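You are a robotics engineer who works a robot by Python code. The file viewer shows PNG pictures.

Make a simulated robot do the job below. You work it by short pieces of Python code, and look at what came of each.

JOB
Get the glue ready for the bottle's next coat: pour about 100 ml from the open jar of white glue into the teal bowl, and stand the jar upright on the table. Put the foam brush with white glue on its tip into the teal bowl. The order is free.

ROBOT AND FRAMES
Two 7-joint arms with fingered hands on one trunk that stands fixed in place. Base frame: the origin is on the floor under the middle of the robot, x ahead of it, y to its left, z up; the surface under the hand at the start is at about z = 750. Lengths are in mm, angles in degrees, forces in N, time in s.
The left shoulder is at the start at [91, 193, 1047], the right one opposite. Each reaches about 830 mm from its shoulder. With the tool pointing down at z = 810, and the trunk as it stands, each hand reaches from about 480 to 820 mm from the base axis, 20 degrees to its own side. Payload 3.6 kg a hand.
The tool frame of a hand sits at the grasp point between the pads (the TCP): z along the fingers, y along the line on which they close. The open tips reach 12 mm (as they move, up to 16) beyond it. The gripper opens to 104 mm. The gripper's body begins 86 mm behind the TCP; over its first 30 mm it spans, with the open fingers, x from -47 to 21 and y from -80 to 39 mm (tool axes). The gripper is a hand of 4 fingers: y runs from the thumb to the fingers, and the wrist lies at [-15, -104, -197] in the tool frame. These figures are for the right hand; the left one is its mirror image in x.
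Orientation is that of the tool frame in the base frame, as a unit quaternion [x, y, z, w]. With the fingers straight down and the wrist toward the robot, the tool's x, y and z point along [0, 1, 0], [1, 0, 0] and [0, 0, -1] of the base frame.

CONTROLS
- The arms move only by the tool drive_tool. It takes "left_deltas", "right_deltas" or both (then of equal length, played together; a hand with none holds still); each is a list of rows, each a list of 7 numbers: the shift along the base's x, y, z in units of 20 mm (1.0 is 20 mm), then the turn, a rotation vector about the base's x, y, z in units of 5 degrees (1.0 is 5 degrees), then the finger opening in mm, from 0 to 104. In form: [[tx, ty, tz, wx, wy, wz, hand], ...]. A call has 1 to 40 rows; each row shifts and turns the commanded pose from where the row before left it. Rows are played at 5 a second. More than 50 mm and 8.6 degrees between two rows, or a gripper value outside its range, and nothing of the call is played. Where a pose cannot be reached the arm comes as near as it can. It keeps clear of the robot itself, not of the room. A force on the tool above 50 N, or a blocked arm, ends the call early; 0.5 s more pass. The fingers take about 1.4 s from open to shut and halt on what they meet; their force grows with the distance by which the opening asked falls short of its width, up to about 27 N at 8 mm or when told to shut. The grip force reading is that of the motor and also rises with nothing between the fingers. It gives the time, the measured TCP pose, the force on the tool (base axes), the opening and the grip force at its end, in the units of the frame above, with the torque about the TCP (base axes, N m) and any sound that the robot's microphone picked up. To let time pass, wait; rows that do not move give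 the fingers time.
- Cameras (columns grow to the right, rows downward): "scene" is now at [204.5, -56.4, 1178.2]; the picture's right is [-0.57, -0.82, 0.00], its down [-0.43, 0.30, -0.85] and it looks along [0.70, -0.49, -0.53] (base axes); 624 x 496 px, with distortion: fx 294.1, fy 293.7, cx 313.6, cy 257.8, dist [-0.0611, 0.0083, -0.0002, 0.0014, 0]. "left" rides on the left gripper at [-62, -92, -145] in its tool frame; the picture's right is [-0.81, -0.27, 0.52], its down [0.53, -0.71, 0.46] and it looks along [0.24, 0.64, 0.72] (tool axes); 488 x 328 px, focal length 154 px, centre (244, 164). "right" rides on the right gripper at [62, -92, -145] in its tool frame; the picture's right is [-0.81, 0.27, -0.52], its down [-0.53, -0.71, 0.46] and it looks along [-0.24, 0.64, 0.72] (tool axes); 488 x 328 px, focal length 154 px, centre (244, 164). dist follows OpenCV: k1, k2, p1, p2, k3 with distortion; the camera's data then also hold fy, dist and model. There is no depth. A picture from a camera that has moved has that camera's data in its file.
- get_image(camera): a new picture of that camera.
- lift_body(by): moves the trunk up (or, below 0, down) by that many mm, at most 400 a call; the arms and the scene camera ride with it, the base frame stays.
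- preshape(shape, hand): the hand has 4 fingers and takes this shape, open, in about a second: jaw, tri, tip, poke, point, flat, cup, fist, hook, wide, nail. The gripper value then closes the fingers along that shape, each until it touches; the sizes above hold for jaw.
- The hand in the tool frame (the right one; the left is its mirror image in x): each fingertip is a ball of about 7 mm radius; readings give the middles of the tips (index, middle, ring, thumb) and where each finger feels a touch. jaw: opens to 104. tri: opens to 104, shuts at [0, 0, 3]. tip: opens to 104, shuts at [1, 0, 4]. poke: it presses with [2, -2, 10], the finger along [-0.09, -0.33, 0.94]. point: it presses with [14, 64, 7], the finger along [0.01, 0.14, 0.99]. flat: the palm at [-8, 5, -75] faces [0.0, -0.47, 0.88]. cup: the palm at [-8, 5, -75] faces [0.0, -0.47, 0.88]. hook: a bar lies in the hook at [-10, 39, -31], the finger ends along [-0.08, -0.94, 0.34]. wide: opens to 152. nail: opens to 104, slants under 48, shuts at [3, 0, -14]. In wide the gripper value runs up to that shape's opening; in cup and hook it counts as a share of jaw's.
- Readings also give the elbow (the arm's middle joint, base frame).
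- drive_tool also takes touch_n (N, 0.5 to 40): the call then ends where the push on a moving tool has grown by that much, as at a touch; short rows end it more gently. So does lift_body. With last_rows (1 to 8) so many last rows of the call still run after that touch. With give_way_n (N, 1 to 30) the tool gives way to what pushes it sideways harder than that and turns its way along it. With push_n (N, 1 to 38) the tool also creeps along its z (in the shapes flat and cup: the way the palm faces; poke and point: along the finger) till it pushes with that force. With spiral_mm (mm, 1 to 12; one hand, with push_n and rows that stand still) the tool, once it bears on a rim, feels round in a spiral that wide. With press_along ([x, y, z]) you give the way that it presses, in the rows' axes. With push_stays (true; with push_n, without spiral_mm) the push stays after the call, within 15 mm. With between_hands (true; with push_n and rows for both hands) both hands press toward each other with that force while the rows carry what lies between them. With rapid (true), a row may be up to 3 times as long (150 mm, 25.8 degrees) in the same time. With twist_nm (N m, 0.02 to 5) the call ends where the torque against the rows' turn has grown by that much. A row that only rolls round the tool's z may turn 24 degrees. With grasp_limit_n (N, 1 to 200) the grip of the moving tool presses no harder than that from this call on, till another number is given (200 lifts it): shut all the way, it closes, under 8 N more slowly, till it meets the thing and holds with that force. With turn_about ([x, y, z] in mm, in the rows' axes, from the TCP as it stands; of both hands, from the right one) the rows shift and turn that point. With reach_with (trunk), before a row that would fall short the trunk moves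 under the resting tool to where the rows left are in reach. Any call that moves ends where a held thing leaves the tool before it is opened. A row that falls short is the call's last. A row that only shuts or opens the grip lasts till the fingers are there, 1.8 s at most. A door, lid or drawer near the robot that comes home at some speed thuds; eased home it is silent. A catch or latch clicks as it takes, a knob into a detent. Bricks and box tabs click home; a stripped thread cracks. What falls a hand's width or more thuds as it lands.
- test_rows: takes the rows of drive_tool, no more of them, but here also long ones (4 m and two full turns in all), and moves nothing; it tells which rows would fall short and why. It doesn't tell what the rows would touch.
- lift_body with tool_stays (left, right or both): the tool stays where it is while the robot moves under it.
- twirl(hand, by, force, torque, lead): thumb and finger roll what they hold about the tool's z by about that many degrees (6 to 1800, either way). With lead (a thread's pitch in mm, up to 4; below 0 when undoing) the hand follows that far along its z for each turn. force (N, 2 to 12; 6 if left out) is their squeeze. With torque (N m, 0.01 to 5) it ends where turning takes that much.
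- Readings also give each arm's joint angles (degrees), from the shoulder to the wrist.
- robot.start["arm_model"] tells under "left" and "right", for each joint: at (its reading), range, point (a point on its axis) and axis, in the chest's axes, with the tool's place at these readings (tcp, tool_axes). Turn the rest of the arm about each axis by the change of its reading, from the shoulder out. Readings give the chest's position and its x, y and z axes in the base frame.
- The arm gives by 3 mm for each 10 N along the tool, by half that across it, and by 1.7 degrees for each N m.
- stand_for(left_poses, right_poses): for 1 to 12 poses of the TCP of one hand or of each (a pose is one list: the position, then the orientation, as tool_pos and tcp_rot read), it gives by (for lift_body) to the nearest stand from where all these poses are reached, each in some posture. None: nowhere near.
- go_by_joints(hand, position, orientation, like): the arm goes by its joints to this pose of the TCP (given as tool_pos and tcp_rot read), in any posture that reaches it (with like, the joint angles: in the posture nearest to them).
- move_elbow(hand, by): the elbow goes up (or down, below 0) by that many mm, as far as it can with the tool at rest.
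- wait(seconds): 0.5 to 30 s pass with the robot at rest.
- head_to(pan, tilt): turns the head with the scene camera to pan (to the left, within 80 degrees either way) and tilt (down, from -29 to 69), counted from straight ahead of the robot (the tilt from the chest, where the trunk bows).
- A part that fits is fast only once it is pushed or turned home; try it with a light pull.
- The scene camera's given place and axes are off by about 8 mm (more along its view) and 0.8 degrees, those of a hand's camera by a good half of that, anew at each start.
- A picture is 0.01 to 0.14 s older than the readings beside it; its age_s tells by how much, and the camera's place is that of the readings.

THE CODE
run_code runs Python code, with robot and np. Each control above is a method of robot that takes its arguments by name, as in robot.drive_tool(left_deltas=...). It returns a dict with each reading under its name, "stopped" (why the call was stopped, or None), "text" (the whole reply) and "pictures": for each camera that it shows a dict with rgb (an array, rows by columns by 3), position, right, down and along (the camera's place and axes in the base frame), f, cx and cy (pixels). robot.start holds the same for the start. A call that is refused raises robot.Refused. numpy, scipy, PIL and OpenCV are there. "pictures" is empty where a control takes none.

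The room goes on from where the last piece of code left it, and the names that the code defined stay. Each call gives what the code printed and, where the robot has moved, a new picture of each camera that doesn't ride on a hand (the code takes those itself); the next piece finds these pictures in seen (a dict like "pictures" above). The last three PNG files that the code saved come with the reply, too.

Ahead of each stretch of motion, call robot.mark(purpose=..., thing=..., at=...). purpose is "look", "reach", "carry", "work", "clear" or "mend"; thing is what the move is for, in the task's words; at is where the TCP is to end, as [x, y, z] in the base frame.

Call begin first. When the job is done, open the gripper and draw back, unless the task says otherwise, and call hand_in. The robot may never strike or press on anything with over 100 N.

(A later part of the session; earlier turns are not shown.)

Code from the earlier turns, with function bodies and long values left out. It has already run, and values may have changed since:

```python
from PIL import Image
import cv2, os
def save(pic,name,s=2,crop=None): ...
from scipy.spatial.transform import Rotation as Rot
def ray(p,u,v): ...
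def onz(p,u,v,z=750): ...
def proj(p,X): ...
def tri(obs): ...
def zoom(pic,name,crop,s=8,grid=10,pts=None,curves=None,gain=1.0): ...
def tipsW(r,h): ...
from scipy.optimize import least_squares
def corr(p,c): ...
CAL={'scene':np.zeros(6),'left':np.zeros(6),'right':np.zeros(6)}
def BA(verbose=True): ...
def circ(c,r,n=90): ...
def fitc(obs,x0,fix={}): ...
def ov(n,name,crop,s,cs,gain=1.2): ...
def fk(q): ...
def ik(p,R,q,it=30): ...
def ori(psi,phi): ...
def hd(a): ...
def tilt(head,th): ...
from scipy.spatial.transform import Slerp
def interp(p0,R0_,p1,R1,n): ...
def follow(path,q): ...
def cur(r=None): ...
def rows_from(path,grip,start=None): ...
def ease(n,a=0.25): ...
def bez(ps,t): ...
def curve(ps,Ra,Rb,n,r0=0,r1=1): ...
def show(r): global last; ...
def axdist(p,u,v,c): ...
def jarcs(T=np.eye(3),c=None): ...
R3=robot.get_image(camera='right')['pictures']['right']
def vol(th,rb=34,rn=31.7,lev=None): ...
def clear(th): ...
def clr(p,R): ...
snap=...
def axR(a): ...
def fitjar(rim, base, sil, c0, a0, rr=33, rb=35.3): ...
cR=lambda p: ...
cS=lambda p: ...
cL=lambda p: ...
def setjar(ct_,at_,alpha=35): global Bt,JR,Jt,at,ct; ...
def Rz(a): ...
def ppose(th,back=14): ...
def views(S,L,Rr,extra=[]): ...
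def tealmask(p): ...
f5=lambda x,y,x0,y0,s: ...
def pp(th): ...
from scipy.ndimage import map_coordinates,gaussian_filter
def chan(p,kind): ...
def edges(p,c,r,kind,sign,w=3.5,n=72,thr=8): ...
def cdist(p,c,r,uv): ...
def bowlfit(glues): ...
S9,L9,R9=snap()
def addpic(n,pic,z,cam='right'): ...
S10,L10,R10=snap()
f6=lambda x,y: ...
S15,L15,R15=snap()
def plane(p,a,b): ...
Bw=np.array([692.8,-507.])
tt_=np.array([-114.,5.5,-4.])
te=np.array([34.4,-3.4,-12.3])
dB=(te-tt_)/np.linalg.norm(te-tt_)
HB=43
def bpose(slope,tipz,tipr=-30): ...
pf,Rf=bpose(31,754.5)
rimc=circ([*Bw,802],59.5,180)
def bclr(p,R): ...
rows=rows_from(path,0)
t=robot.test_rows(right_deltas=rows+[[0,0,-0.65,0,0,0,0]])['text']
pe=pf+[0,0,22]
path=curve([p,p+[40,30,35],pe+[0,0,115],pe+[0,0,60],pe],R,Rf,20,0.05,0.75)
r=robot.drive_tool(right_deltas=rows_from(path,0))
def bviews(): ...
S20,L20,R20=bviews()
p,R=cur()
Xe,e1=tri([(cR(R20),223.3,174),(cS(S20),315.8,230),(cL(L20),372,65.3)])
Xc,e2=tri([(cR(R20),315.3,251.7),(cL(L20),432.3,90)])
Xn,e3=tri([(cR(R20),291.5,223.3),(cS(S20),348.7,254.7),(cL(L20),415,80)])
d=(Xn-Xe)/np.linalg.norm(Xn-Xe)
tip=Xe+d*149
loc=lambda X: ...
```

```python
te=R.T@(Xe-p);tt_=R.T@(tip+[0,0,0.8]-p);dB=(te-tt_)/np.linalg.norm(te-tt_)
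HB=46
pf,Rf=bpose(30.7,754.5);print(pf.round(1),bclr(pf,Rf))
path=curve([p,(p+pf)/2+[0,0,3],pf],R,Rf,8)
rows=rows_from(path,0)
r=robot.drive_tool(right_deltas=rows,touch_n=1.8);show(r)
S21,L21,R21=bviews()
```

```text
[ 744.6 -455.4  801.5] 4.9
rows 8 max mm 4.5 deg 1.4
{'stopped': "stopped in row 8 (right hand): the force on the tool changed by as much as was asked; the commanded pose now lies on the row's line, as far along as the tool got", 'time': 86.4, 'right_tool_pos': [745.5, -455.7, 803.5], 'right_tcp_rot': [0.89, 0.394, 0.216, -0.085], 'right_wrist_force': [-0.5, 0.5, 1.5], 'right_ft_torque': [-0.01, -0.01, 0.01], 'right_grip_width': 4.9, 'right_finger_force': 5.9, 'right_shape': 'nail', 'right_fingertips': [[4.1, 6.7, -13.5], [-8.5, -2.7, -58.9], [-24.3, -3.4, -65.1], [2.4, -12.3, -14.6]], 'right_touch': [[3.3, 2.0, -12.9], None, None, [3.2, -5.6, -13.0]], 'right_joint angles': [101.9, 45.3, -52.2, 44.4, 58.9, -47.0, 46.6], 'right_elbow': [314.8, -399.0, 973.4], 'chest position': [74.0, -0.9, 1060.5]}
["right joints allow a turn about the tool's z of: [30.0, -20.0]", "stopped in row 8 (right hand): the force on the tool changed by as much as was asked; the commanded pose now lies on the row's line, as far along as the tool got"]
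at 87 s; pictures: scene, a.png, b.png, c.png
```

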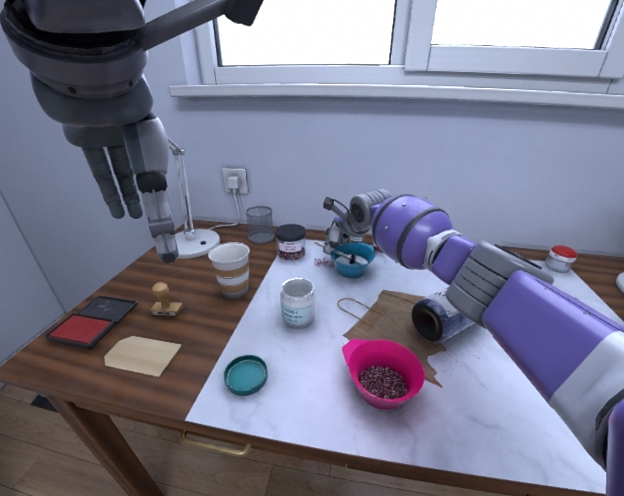

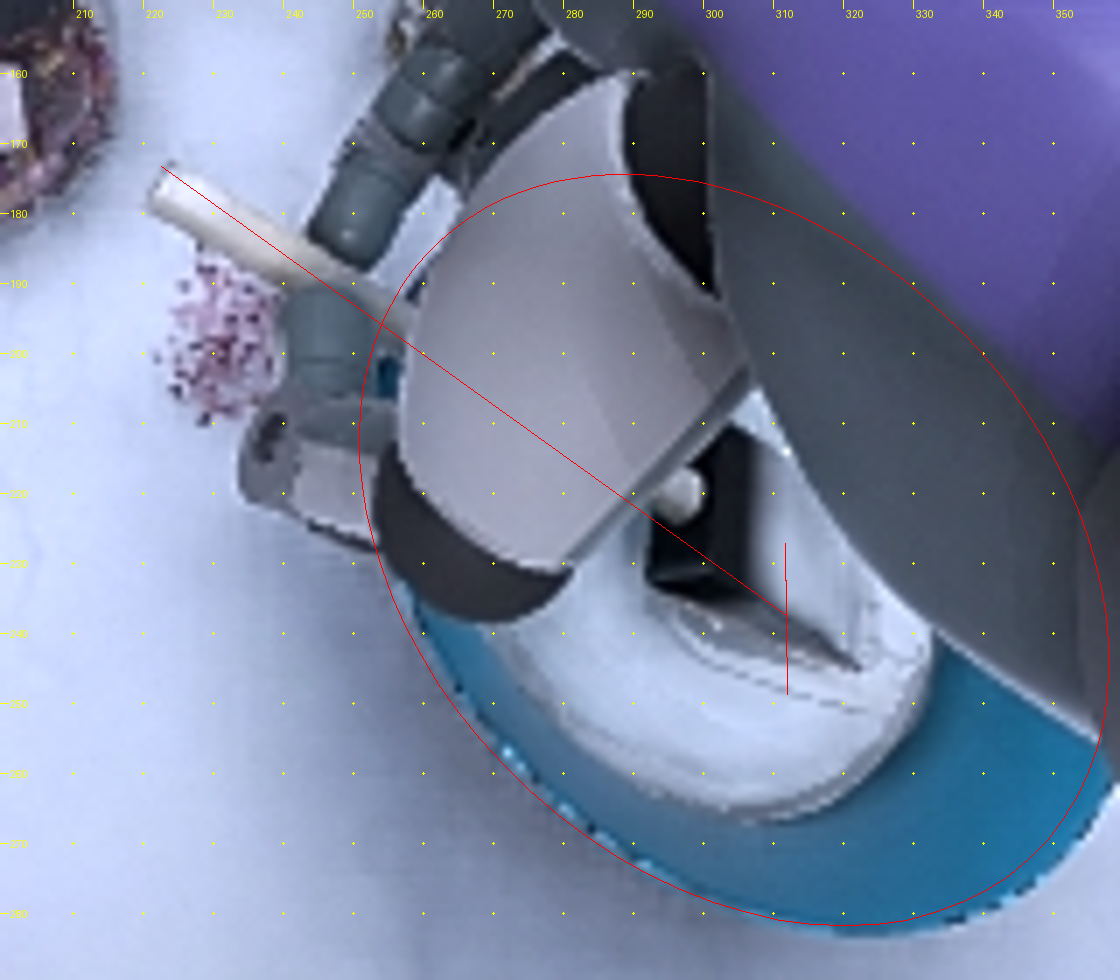

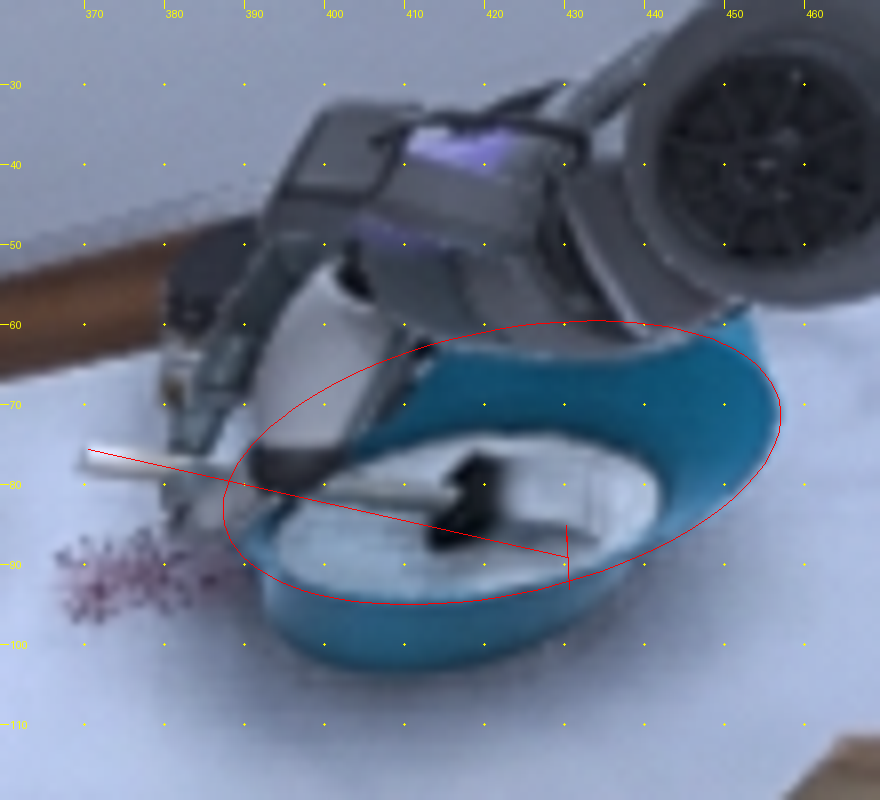

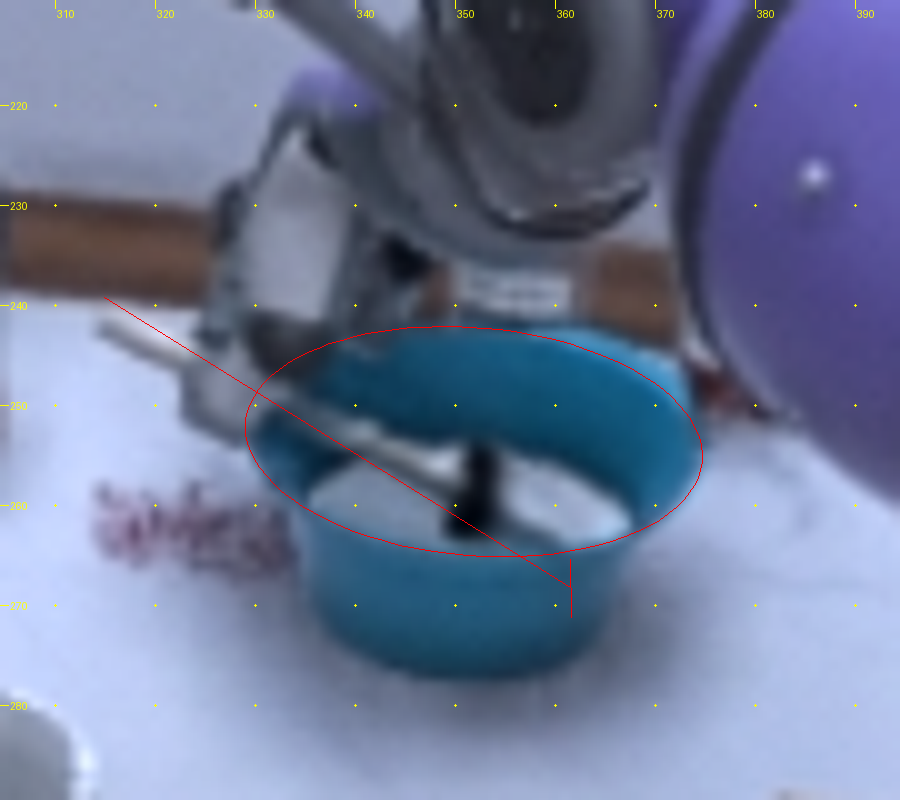

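```python
p,R=cur();up=np.array([0,0,1.])*0.6-R[:,2]*0.4;up/=np.linalg.norm(up)
pend=np.array([590.,-520.,935.]);Rend=ori(48,75)
p1=p+up*34
path=[(p,R)]+[(p+up*d,R) for d in (4,11,21,34)]
s=Slerp([0,1],Rot.from_matrix([R,Rend]))
path+=[(bez([p1,p1+up*75,pend],t),s(t).as_matrix()) for t in (.1,.21,.33,.45,.57,.69,.8,.89,.96,1)]
grip=[26]*5+list(np.linspace(34,104,8))+[104,104]
rows=rows_from(path,grip);t=robot.test_rows(right_deltas=rows)['text'];print(t)
if t.startswith('every'):
    robot.mark(purpose='clear',thing='foam brush with white glue on its tip',at=[float(x) for x in pend])
    r=robot.drive_tool(right_deltas=rows);show(r)
    S22,L22,R22=snap()
    w=robot.wait(seconds=3);last=w
    S23,L23,R23=snap()
    bc=[circ([*Bw,801.5],59.5)]
    q=cR(R23);zoom(q,'a.png',(60,60,340,328),4,grid=0,curves=[proj(q,c) for c in bc],gain=1.1)
    q=cL(L23);zoom(q,'b.png',(320,30,488,180),6,grid=0,gain=1.1)
    q=cS(S23);zoom(q,'c.png',(200,200,540,430),4,grid=0)
```

```text
rows 15 max mm 26.5 deg 1.4
every row is in reach
right fingertips at the last pose, as now bent (base frame): [[595.0, -525.0, 949.0], [572.0, -536.0, 989.0], [560.0, -549.0, 991.0], [580.0, -513.0, 950.0]]
{'stopped': None, 'time': 91.1, 'right_tool_pos': [590.0, -520.4, 932.8], 'right_tcp_rot': [0.906, 0.402, 0.118, -0.054], 'right_wrist_force': [-0.3, 0.4, -0.4], 'right_ft_torque': [0.0, 0.02, 0.03], 'right_grip_width': 95.5, 'right_finger_force': 0.1, 'right_shape': 'nail', 'right_fingertips': [[0.1, 55.2, 2.8], [-8.1, -3.9, -47.0], [-25.1, -6.5, -54.2], [0.7, -60.1, 1.6]], 'right_joint angles': [104.3, 74.8, -49.7, 81.7, 64.2, -73.4, 50.4], 'right_elbow': [193.1, -488.7, 1030.1], 'chest position': [73.6, 0.8, 1062.1]}
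["right joints allow a turn about the tool's z of: [90.0, -80.0]"]
at 95 s; pictures: scene, a.png, b.png, c.png
```

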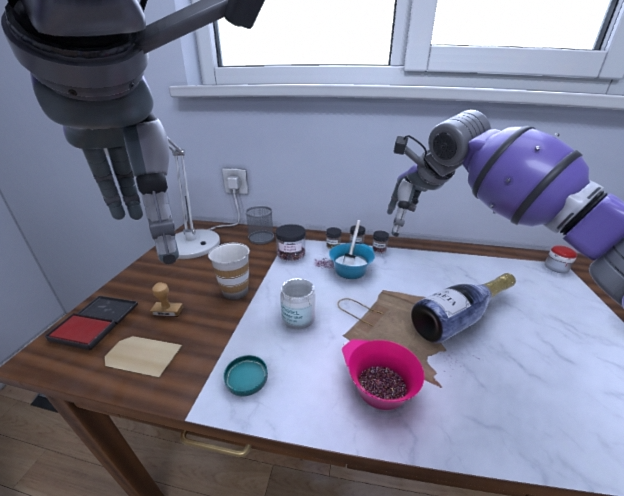

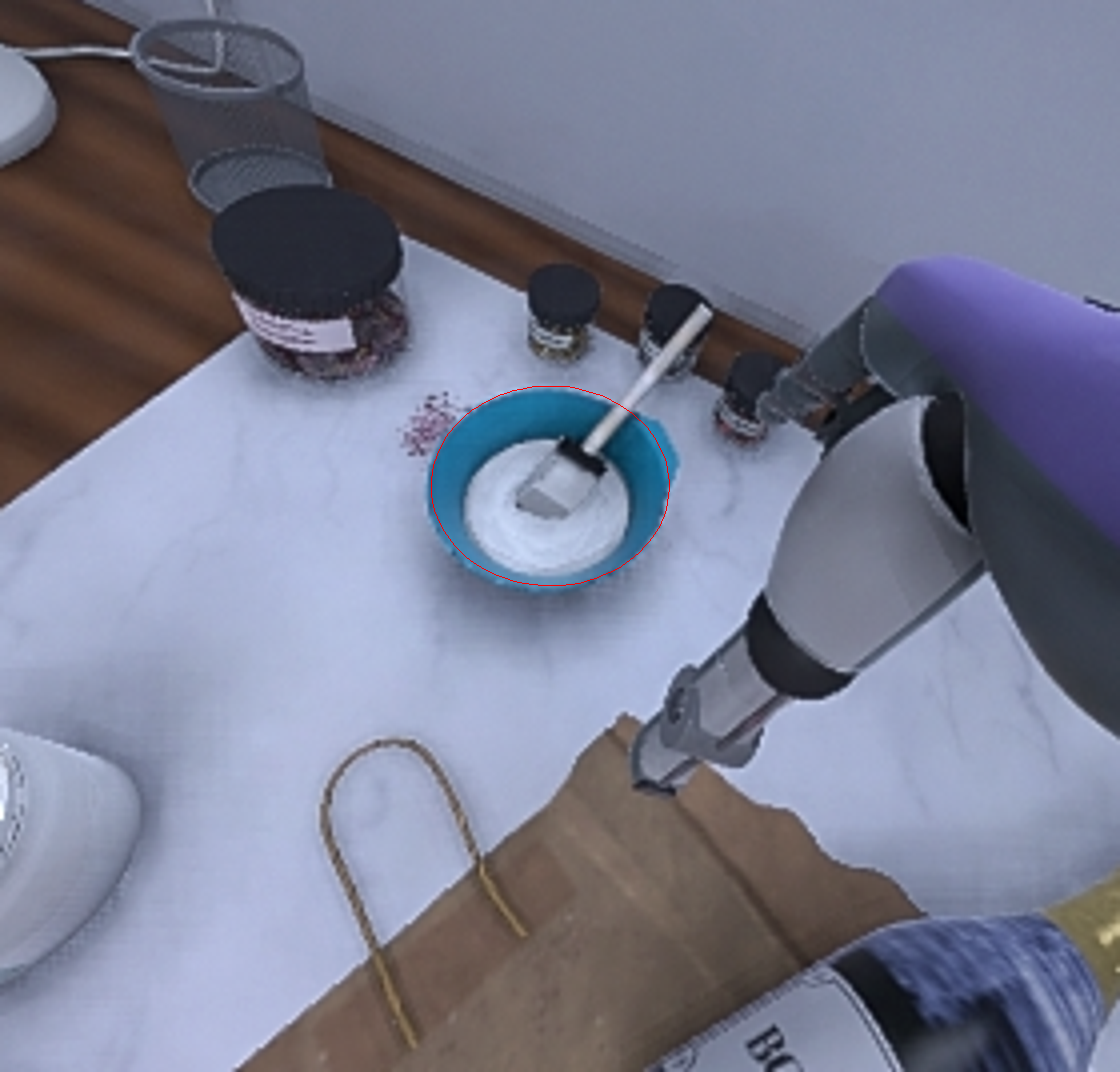

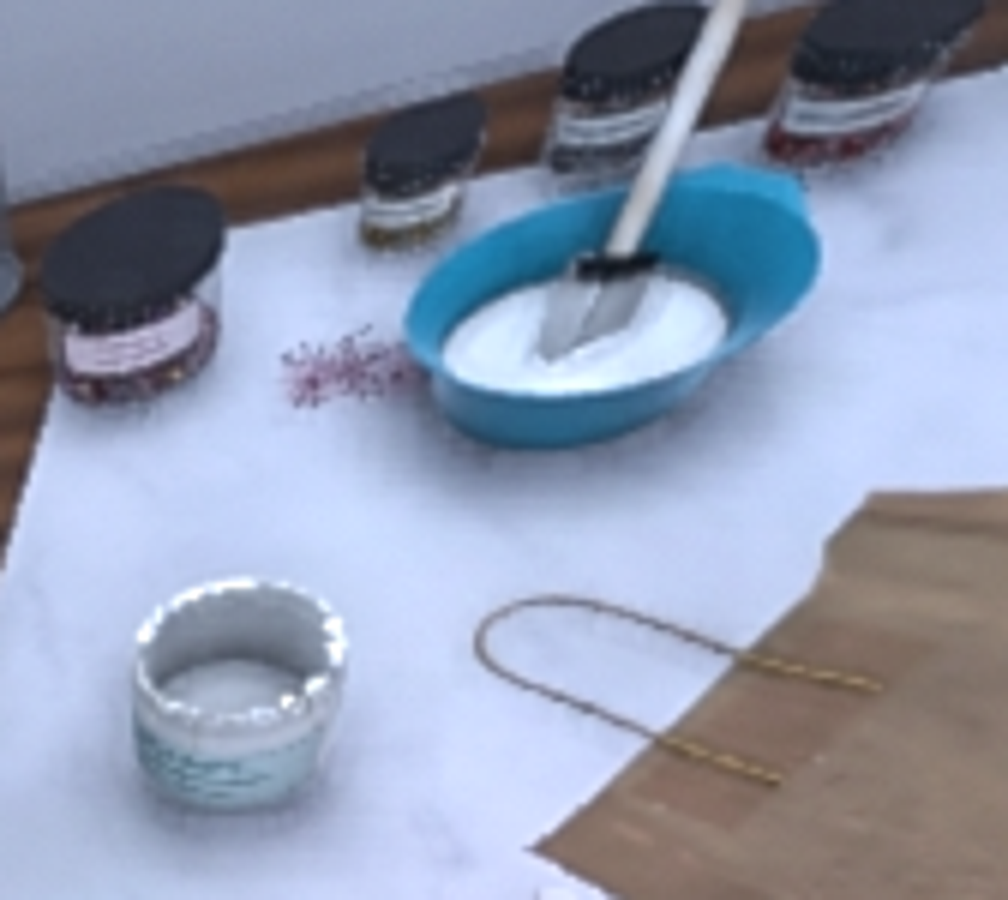

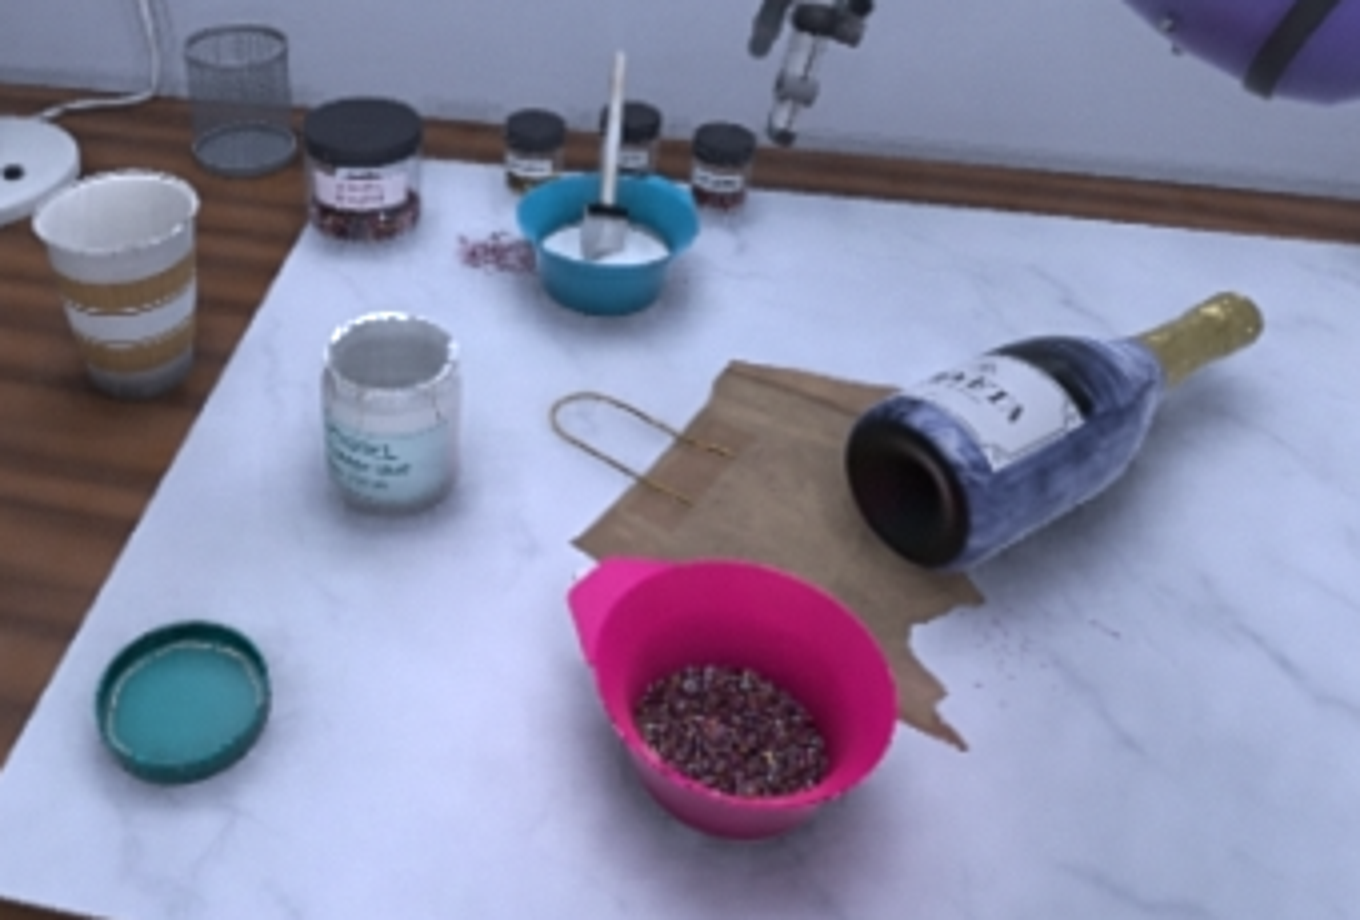

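```python
w=robot.wait(seconds=6);last=w
S24,L24,R24=snap()
def strip(pics,crop,s,name):
    ims=[]
    for i,p in enumerate(pics):
        zoom(p,'t.png',crop,s,gain=1.1);ims.append(Image.open('t.png').copy())
    W=Image.new('RGB',(sum(i.width for i in ims),ims[0].height))
    for k,i in enumerate(ims): W.paste(i,(k*i.width,0))
    W.save(name);os.remove('t.png')
strip([R22,R23,R24],(160,125,250,215),6,'a.png');strip([L22,L23,L24],(385,10,465,110),6,'b.png');strip([S22,S23,S24],(322,205,382,282),8,'c.png')
```

```text
at 103 s; pictures: scene, a.png, b.png, c.png
```

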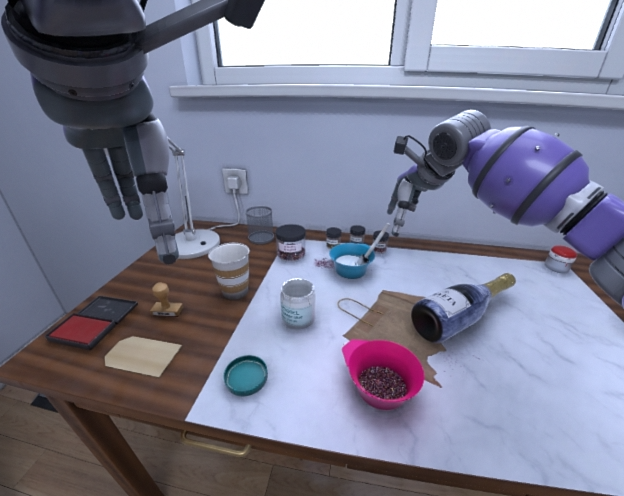

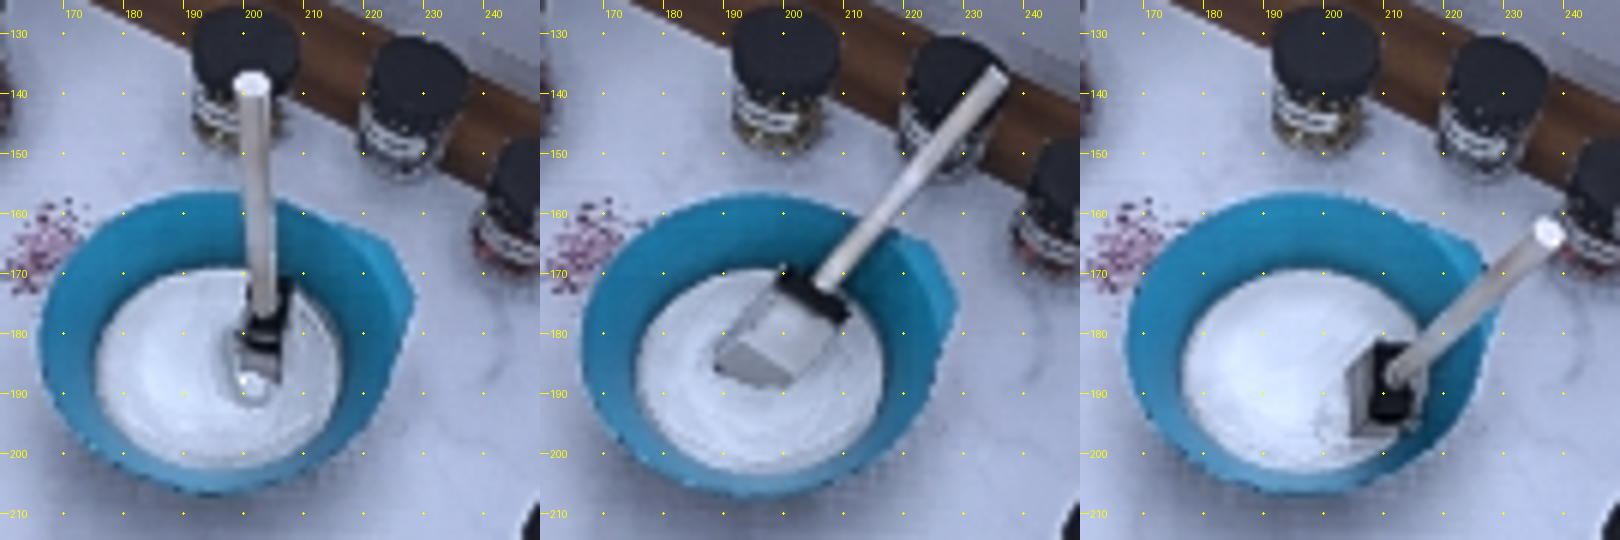

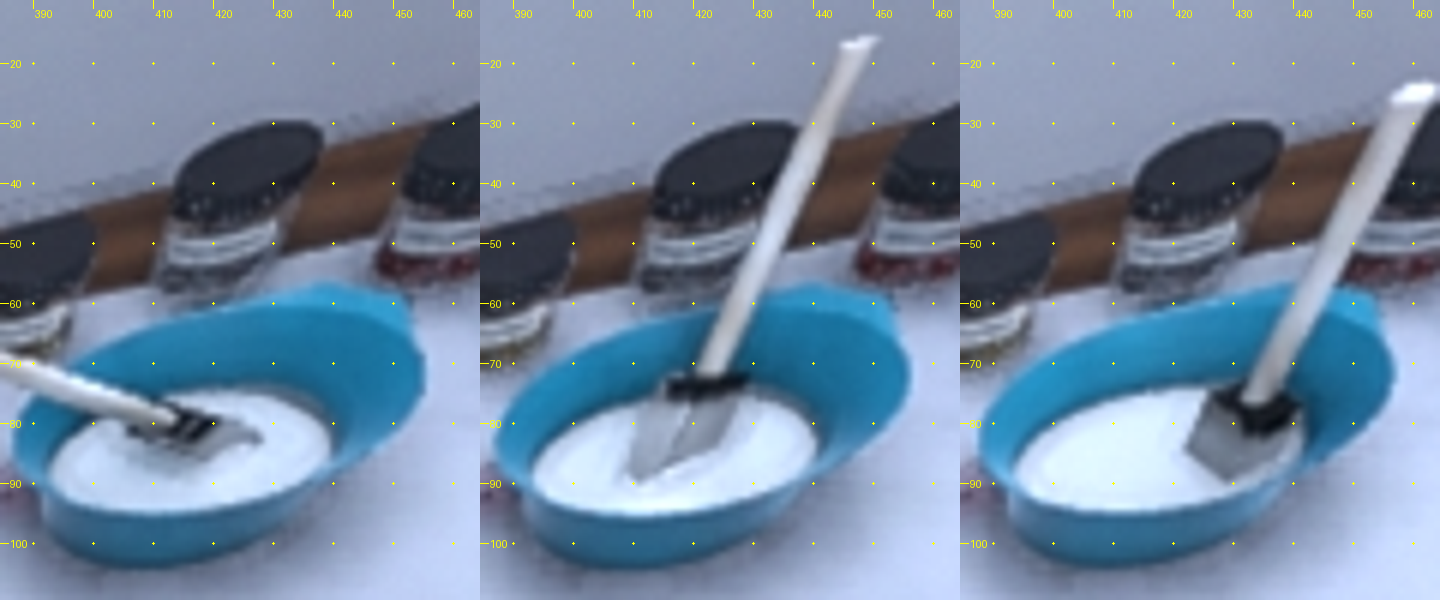

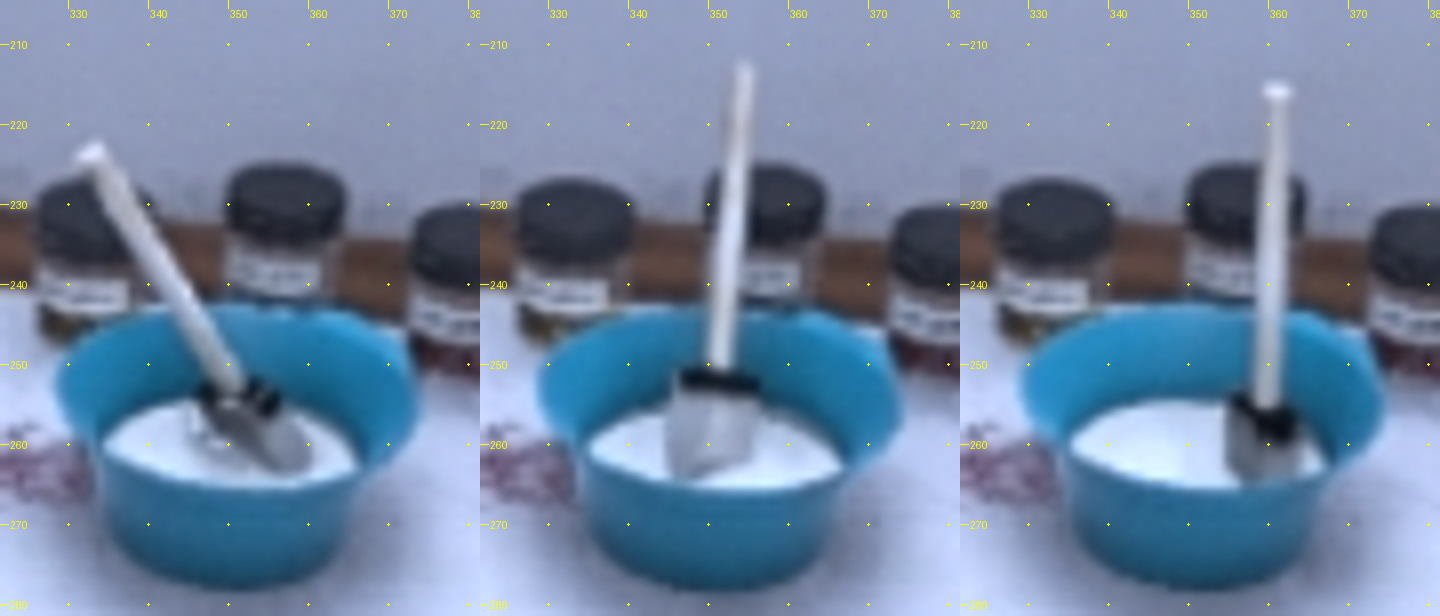

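```python
seq=[]
for i in range(12):
    g_=robot.get_image(camera='right');seq.append(g_['pictures']['right']);print(g_['text'][:80].replace('\n',' '),g_.get('taken'),g_['pictures']['right']['age_s'])
def sheet(pics,crop,s,name,cols=4):
    ims=[Image.fromarray(np.asarray(p['rgb']).astype(np.uint8)).crop(crop) for p in pics];ims=[i.resize((i.width*s,i.height*s),Image.BICUBIC) for i in ims]
    w,h=ims[0].size;W=Image.new('RGB',(w*cols,h*((len(ims)+cols-1)//cols)))
    for k,i in enumerate(ims): W.paste(i,((k%cols)*w,(k//cols)*h))
    W.save(name)
sheet(seq,(140,120,260,240),3,'a.png')
```

```text
taken  0.083
taken  0.107
taken  0.097
taken  0.087
taken  0.101
taken  0.091
taken  0.081
taken  0.104
taken  0.105
taken  0.085
taken  0.098
taken  0.098
at 107 s; pictures: a.png
```

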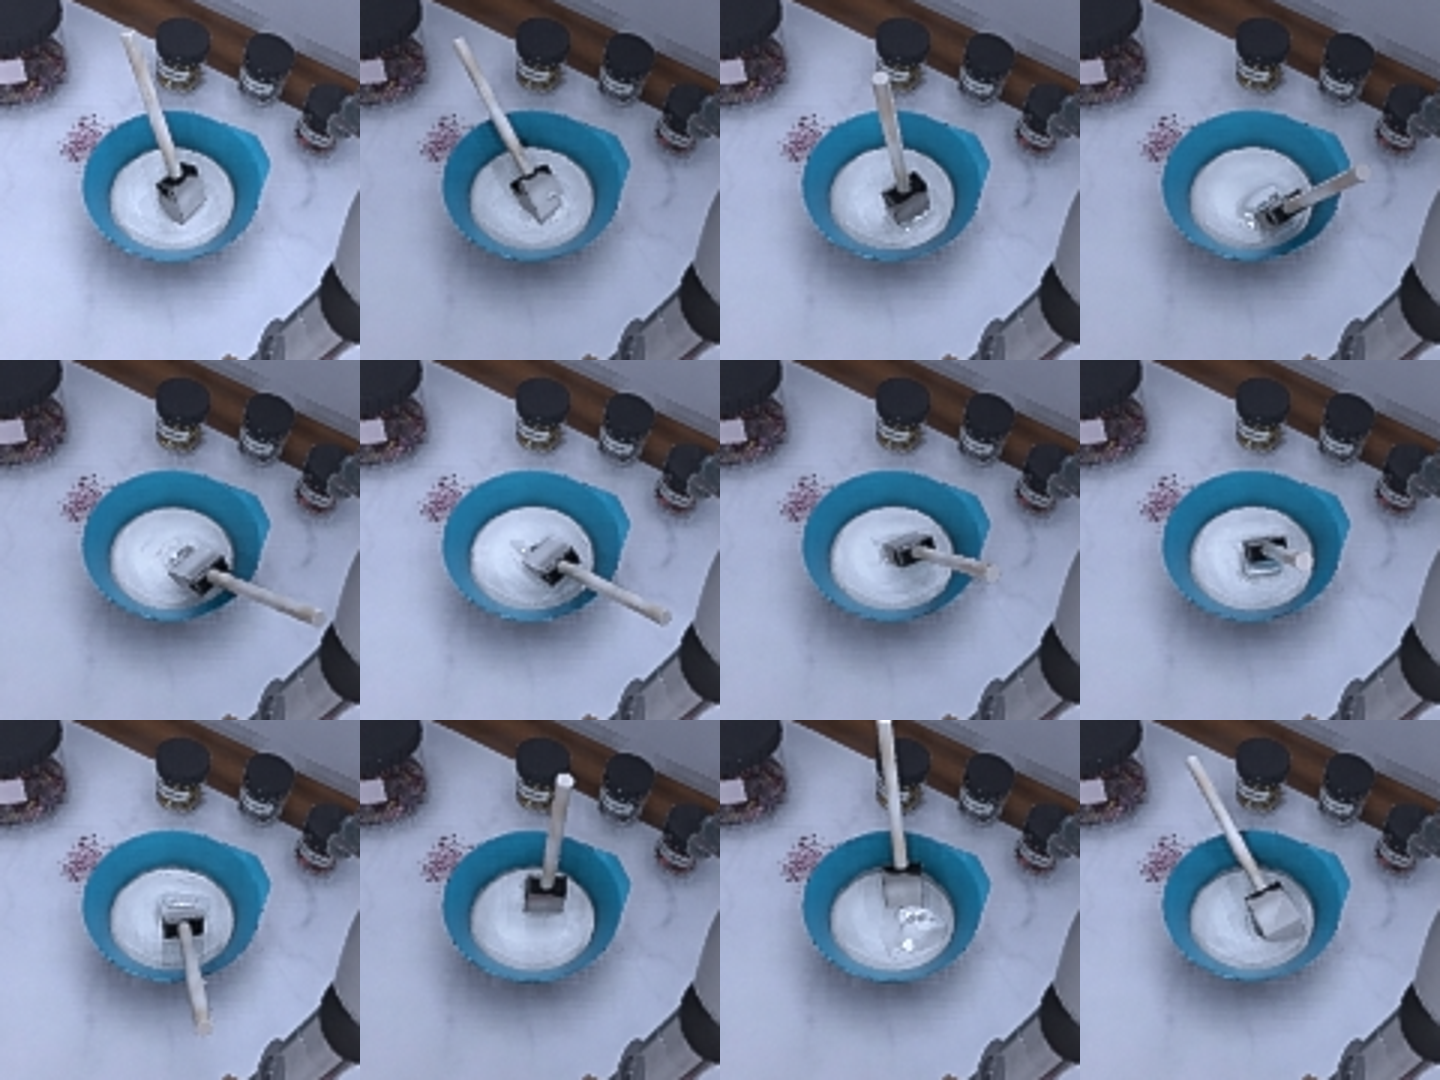

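```python
def grab(c='right'): return robot.get_image(camera=c)['pictures'][c]
def moved(a,b,crop=(140,110,265,245)):
    x0,y0,x1,y1=crop
    A=gaussian_filter(np.asarray(a['rgb'],float)[y0:y1,x0:x1].mean(2),1);B=gaussian_filter(np.asarray(b['rgb'],float)[y0:y1,x0:x1].mean(2),1)
    return int((np.abs(A/A.mean()-B/B.mean())>0.12).sum())
seq=[]
for i in range(8):
    w=robot.wait(seconds=2);last=w;a=grab();b=grab();seq+=[a,b];m=moved(a,b);print(w['time'],m,w.get('sound'))
    if m<10: break
sheet(seq,(140,120,260,240),3,'a.png')
```

```text
110.9 768 None
113.4 594 None
115.6 763 None
117.8 924 None
120.0 761 None
122.3 823 None
124.5 990 None
126.8 770 None
at 127 s; pictures: scene, a.png
```

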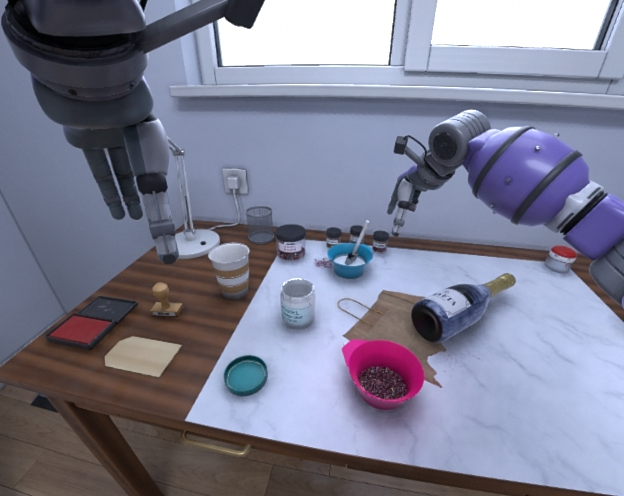

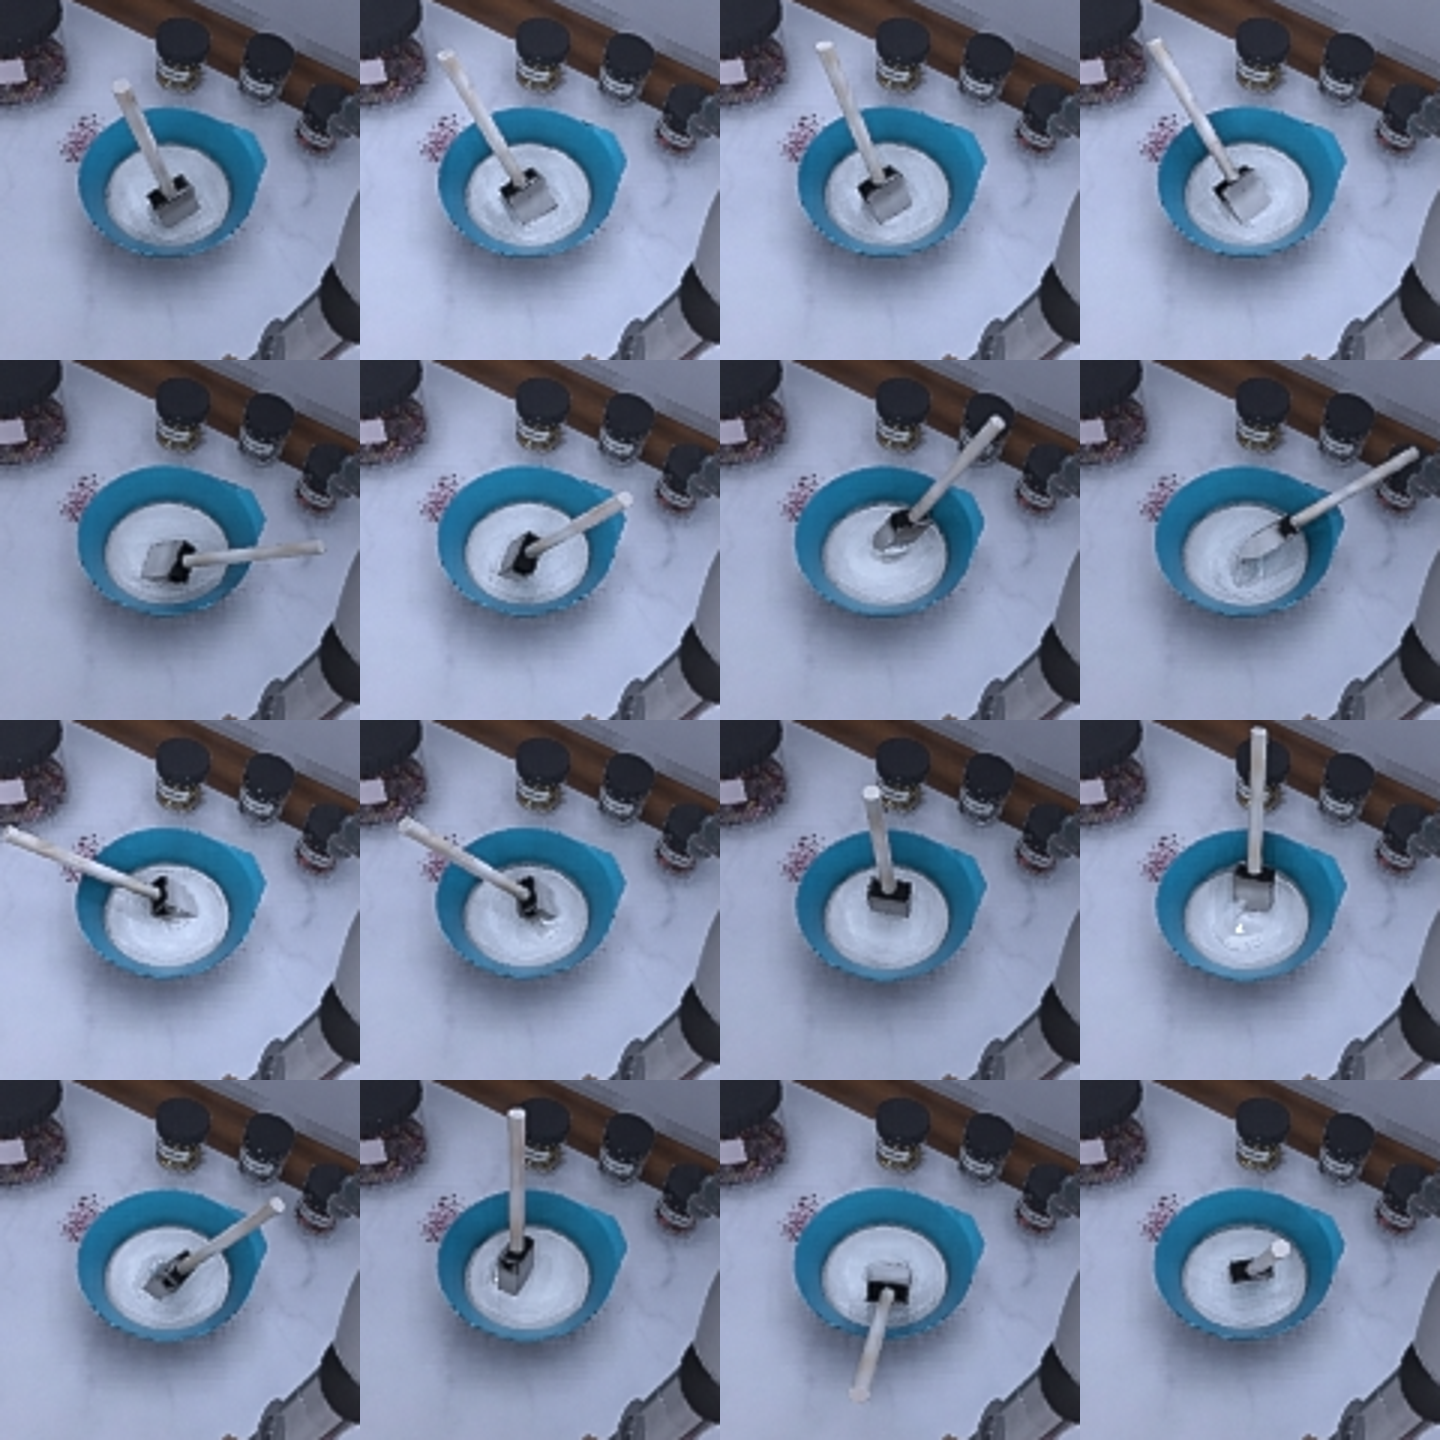

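```python
def bowlpos(pic,c0,cam='right'):
    q=corr(pic,CAL[cam]);c=np.array(c0,float)
    for w_ in (5,3):
        e=edges(q,[*c,801.5],59.5,'red',1,w=w_,thr=14)
        s=least_squares(lambda x:cdist(q,[x[0],x[1],801.5],59.5,e),c,loss='cauchy',f_scale=0.5);c=s.x
    return c.round(1),len(e)
print(bowlpos(R23,Bw),bowlpos(seq[0],Bw),bowlpos(seq[-1],Bw),bowlpos(seen['scene'],Bw,'scene'),bowlpos(S10,Bw,'scene'),bowlpos(R15,Bw))
# wall profile from outer silhouettes
for nme,pic,uv in (('R3',R3,[(354.5,90),(350,95.5),(346,101),(343.8,107),(343,113),(342,118)]),('R9',R9,[(111,197),(104,204),(96,213),(90,223),(160,276.3),(150,279),(140,281.5)])):
    q=cR(pic)
    out=[]
    for u,v in uv:
        o,d=ray(q,u,v);zz=np.arange(752,802,4.);X=o+d*((zz-o[2])/d[2])[:,None];out.append(np.linalg.norm(X[:,:2]-Bw,axis=1))
    print(nme,list(zip(zz,np.min(out,0).round(1))))
```

```text
(array([ 690.8, -504.7]), 51) (array([ 695.5, -504.6]), 56) (array([ 694.6, -501.8]), 59) (array([ 694.9, -501.5]), 54) (array([ 698.5, -513.6]), 49) (array([ 693.4, -507.2]), 52)
R3 [(752.0, 42.3), (756.0, 42.3), (760.0, 43.1), (764.0, 43.9), (768.0, 43.6), (772.0, 44.5), (776.0, 46.5), (780.0, 47.0), (784.0, 48.2), (788.0, 50.6), (792.0, 53.5), (796.0, 55.5), (800.0, 58.7)]
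R9 [(752.0, 42.1), (756.0, 43.1), (760.0, 43.7), (764.0, 44.5), (768.0, 44.9), (772.0, 45.6), (776.0, 46.7), (780.0, 48.1), (784.0, 49.8), (788.0, 51.7), (792.0, 53.9), (796.0, 56.4), (800.0, 59.0)]
at 127 s; pictures: none, as the robot has not moved
```

```python
Bw=np.array([696.3,-504.2]);HB=48
p,R=cur();Rc=ori(HB,84);pc=np.array([*Bw,818.5])-Rc[:,0]*1+Rc[:,1]*1.5
top=pc+[0,0,112]
path1=curve([p,(p+top)/2+[0,0,18],top+[0,0,12],top],R,Rc,7)
path2=interp(top,Rc,pc,Rc,14)
t=robot.test_rows(right_deltas=rows_from(path1+path2,104))['text'];print(t)
for sgn,ph_ in ((1,68),(-1,95)):
    pe=np.array([*Bw,803.])+hd(HB)*70*sgn
    print(robot.test_rows(right_deltas=rows_from([path1[-1],path2[-1],(pe,ori(HB,ph_))],104))['text'][:200])
```

```text
rows 21 max mm 25.7 deg 1.6
every row is in reach
right fingertips at the last pose, as now bent (base frame): [[738.0, -543.0, 817.0], [685.0, -513.0, 866.0], [671.0, -524.0, 872.0], [652.0, -466.0, 818.0]]
rows 3 max mm 112.0 deg 16.0
every row is in reach
right fingertips at the last pose, as now bent (base frame): [[785.0, -489.0, 802.0], [723.0, -468.0, 845.0], [708.0, -480.0, 846.0], [699.0, -412.0, 803.0]]
rows 3 max mm 112.0 deg 11.0
every row is in reach
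right fingertips at the last pose, as now bent (base frame): [[691.0, -594.0, 802.0], [644.0, -557.0, 852.0], [630.0, -567.0, 861.0], [605.0, -516.0, 802.0]]
at 129 s; pictures: scene
```

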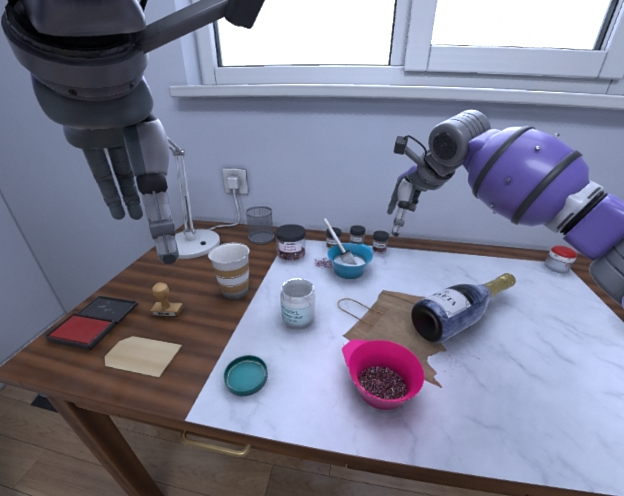

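```python
robot.mark(purpose='mend',thing='foam brush with white glue on its tip',at=[float(x) for x in pc.round()])
r=robot.drive_tool(right_deltas=rows_from(path1,104));last=r
p,R=cur()
r=robot.drive_tool(right_deltas=rows_from(interp(p,R,pc,Rc,14),104),touch_n=1.6);show(r)
seq=[];seqL=[]
for i in range(4): seq.append(grab());seqL.append(grab('left'))
sheet(seq,(150,110,370,328),3,'a.png',2);sheet(seqL,(360,10,488,120),5,'b.png',2)
print(tipsW(last,'right').round(1))
```

```text
rows 7 max mm 25.7 deg 1.6
rows 14 max mm 8.2 deg 0.0
{'stopped': None, 'time': 136.4, 'right_tool_pos': [697.4, -506.1, 815.9], 'right_tcp_rot': [0.912, 0.407, 0.047, -0.02], 'right_wrist_force': [-0.2, -0.8, 0.3], 'right_ft_torque': [0.0, 0.0, -0.04], 'right_grip_width': 95.8, 'right_finger_force': 0.1, 'right_shape': 'nail', 'right_fingertips': [[0.1, 55.2, 2.8], [-8.1, -3.9, -47.0], [-25.1, -6.5, -54.2], [0.5, -59.7, 1.8]], 'right_joint angles': [107.5, 47.8, -57.1, 46.8, 48.8, -62.9, 42.2], 'right_elbow': [312.1, -405.8, 993.7], 'chest position': [72.9, 0.4, 1058.8]}
["right joints allow a turn about the tool's z of: [30.0, -40.0]"]
[[ 738.7 -542.7  813.2]
 [ 685.9 -513.   861.8]
 [ 672.1 -524.4  867.2]
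 [ 653.4 -465.7  814.1]]
at 137 s; pictures: scene, a.png, b.png
```

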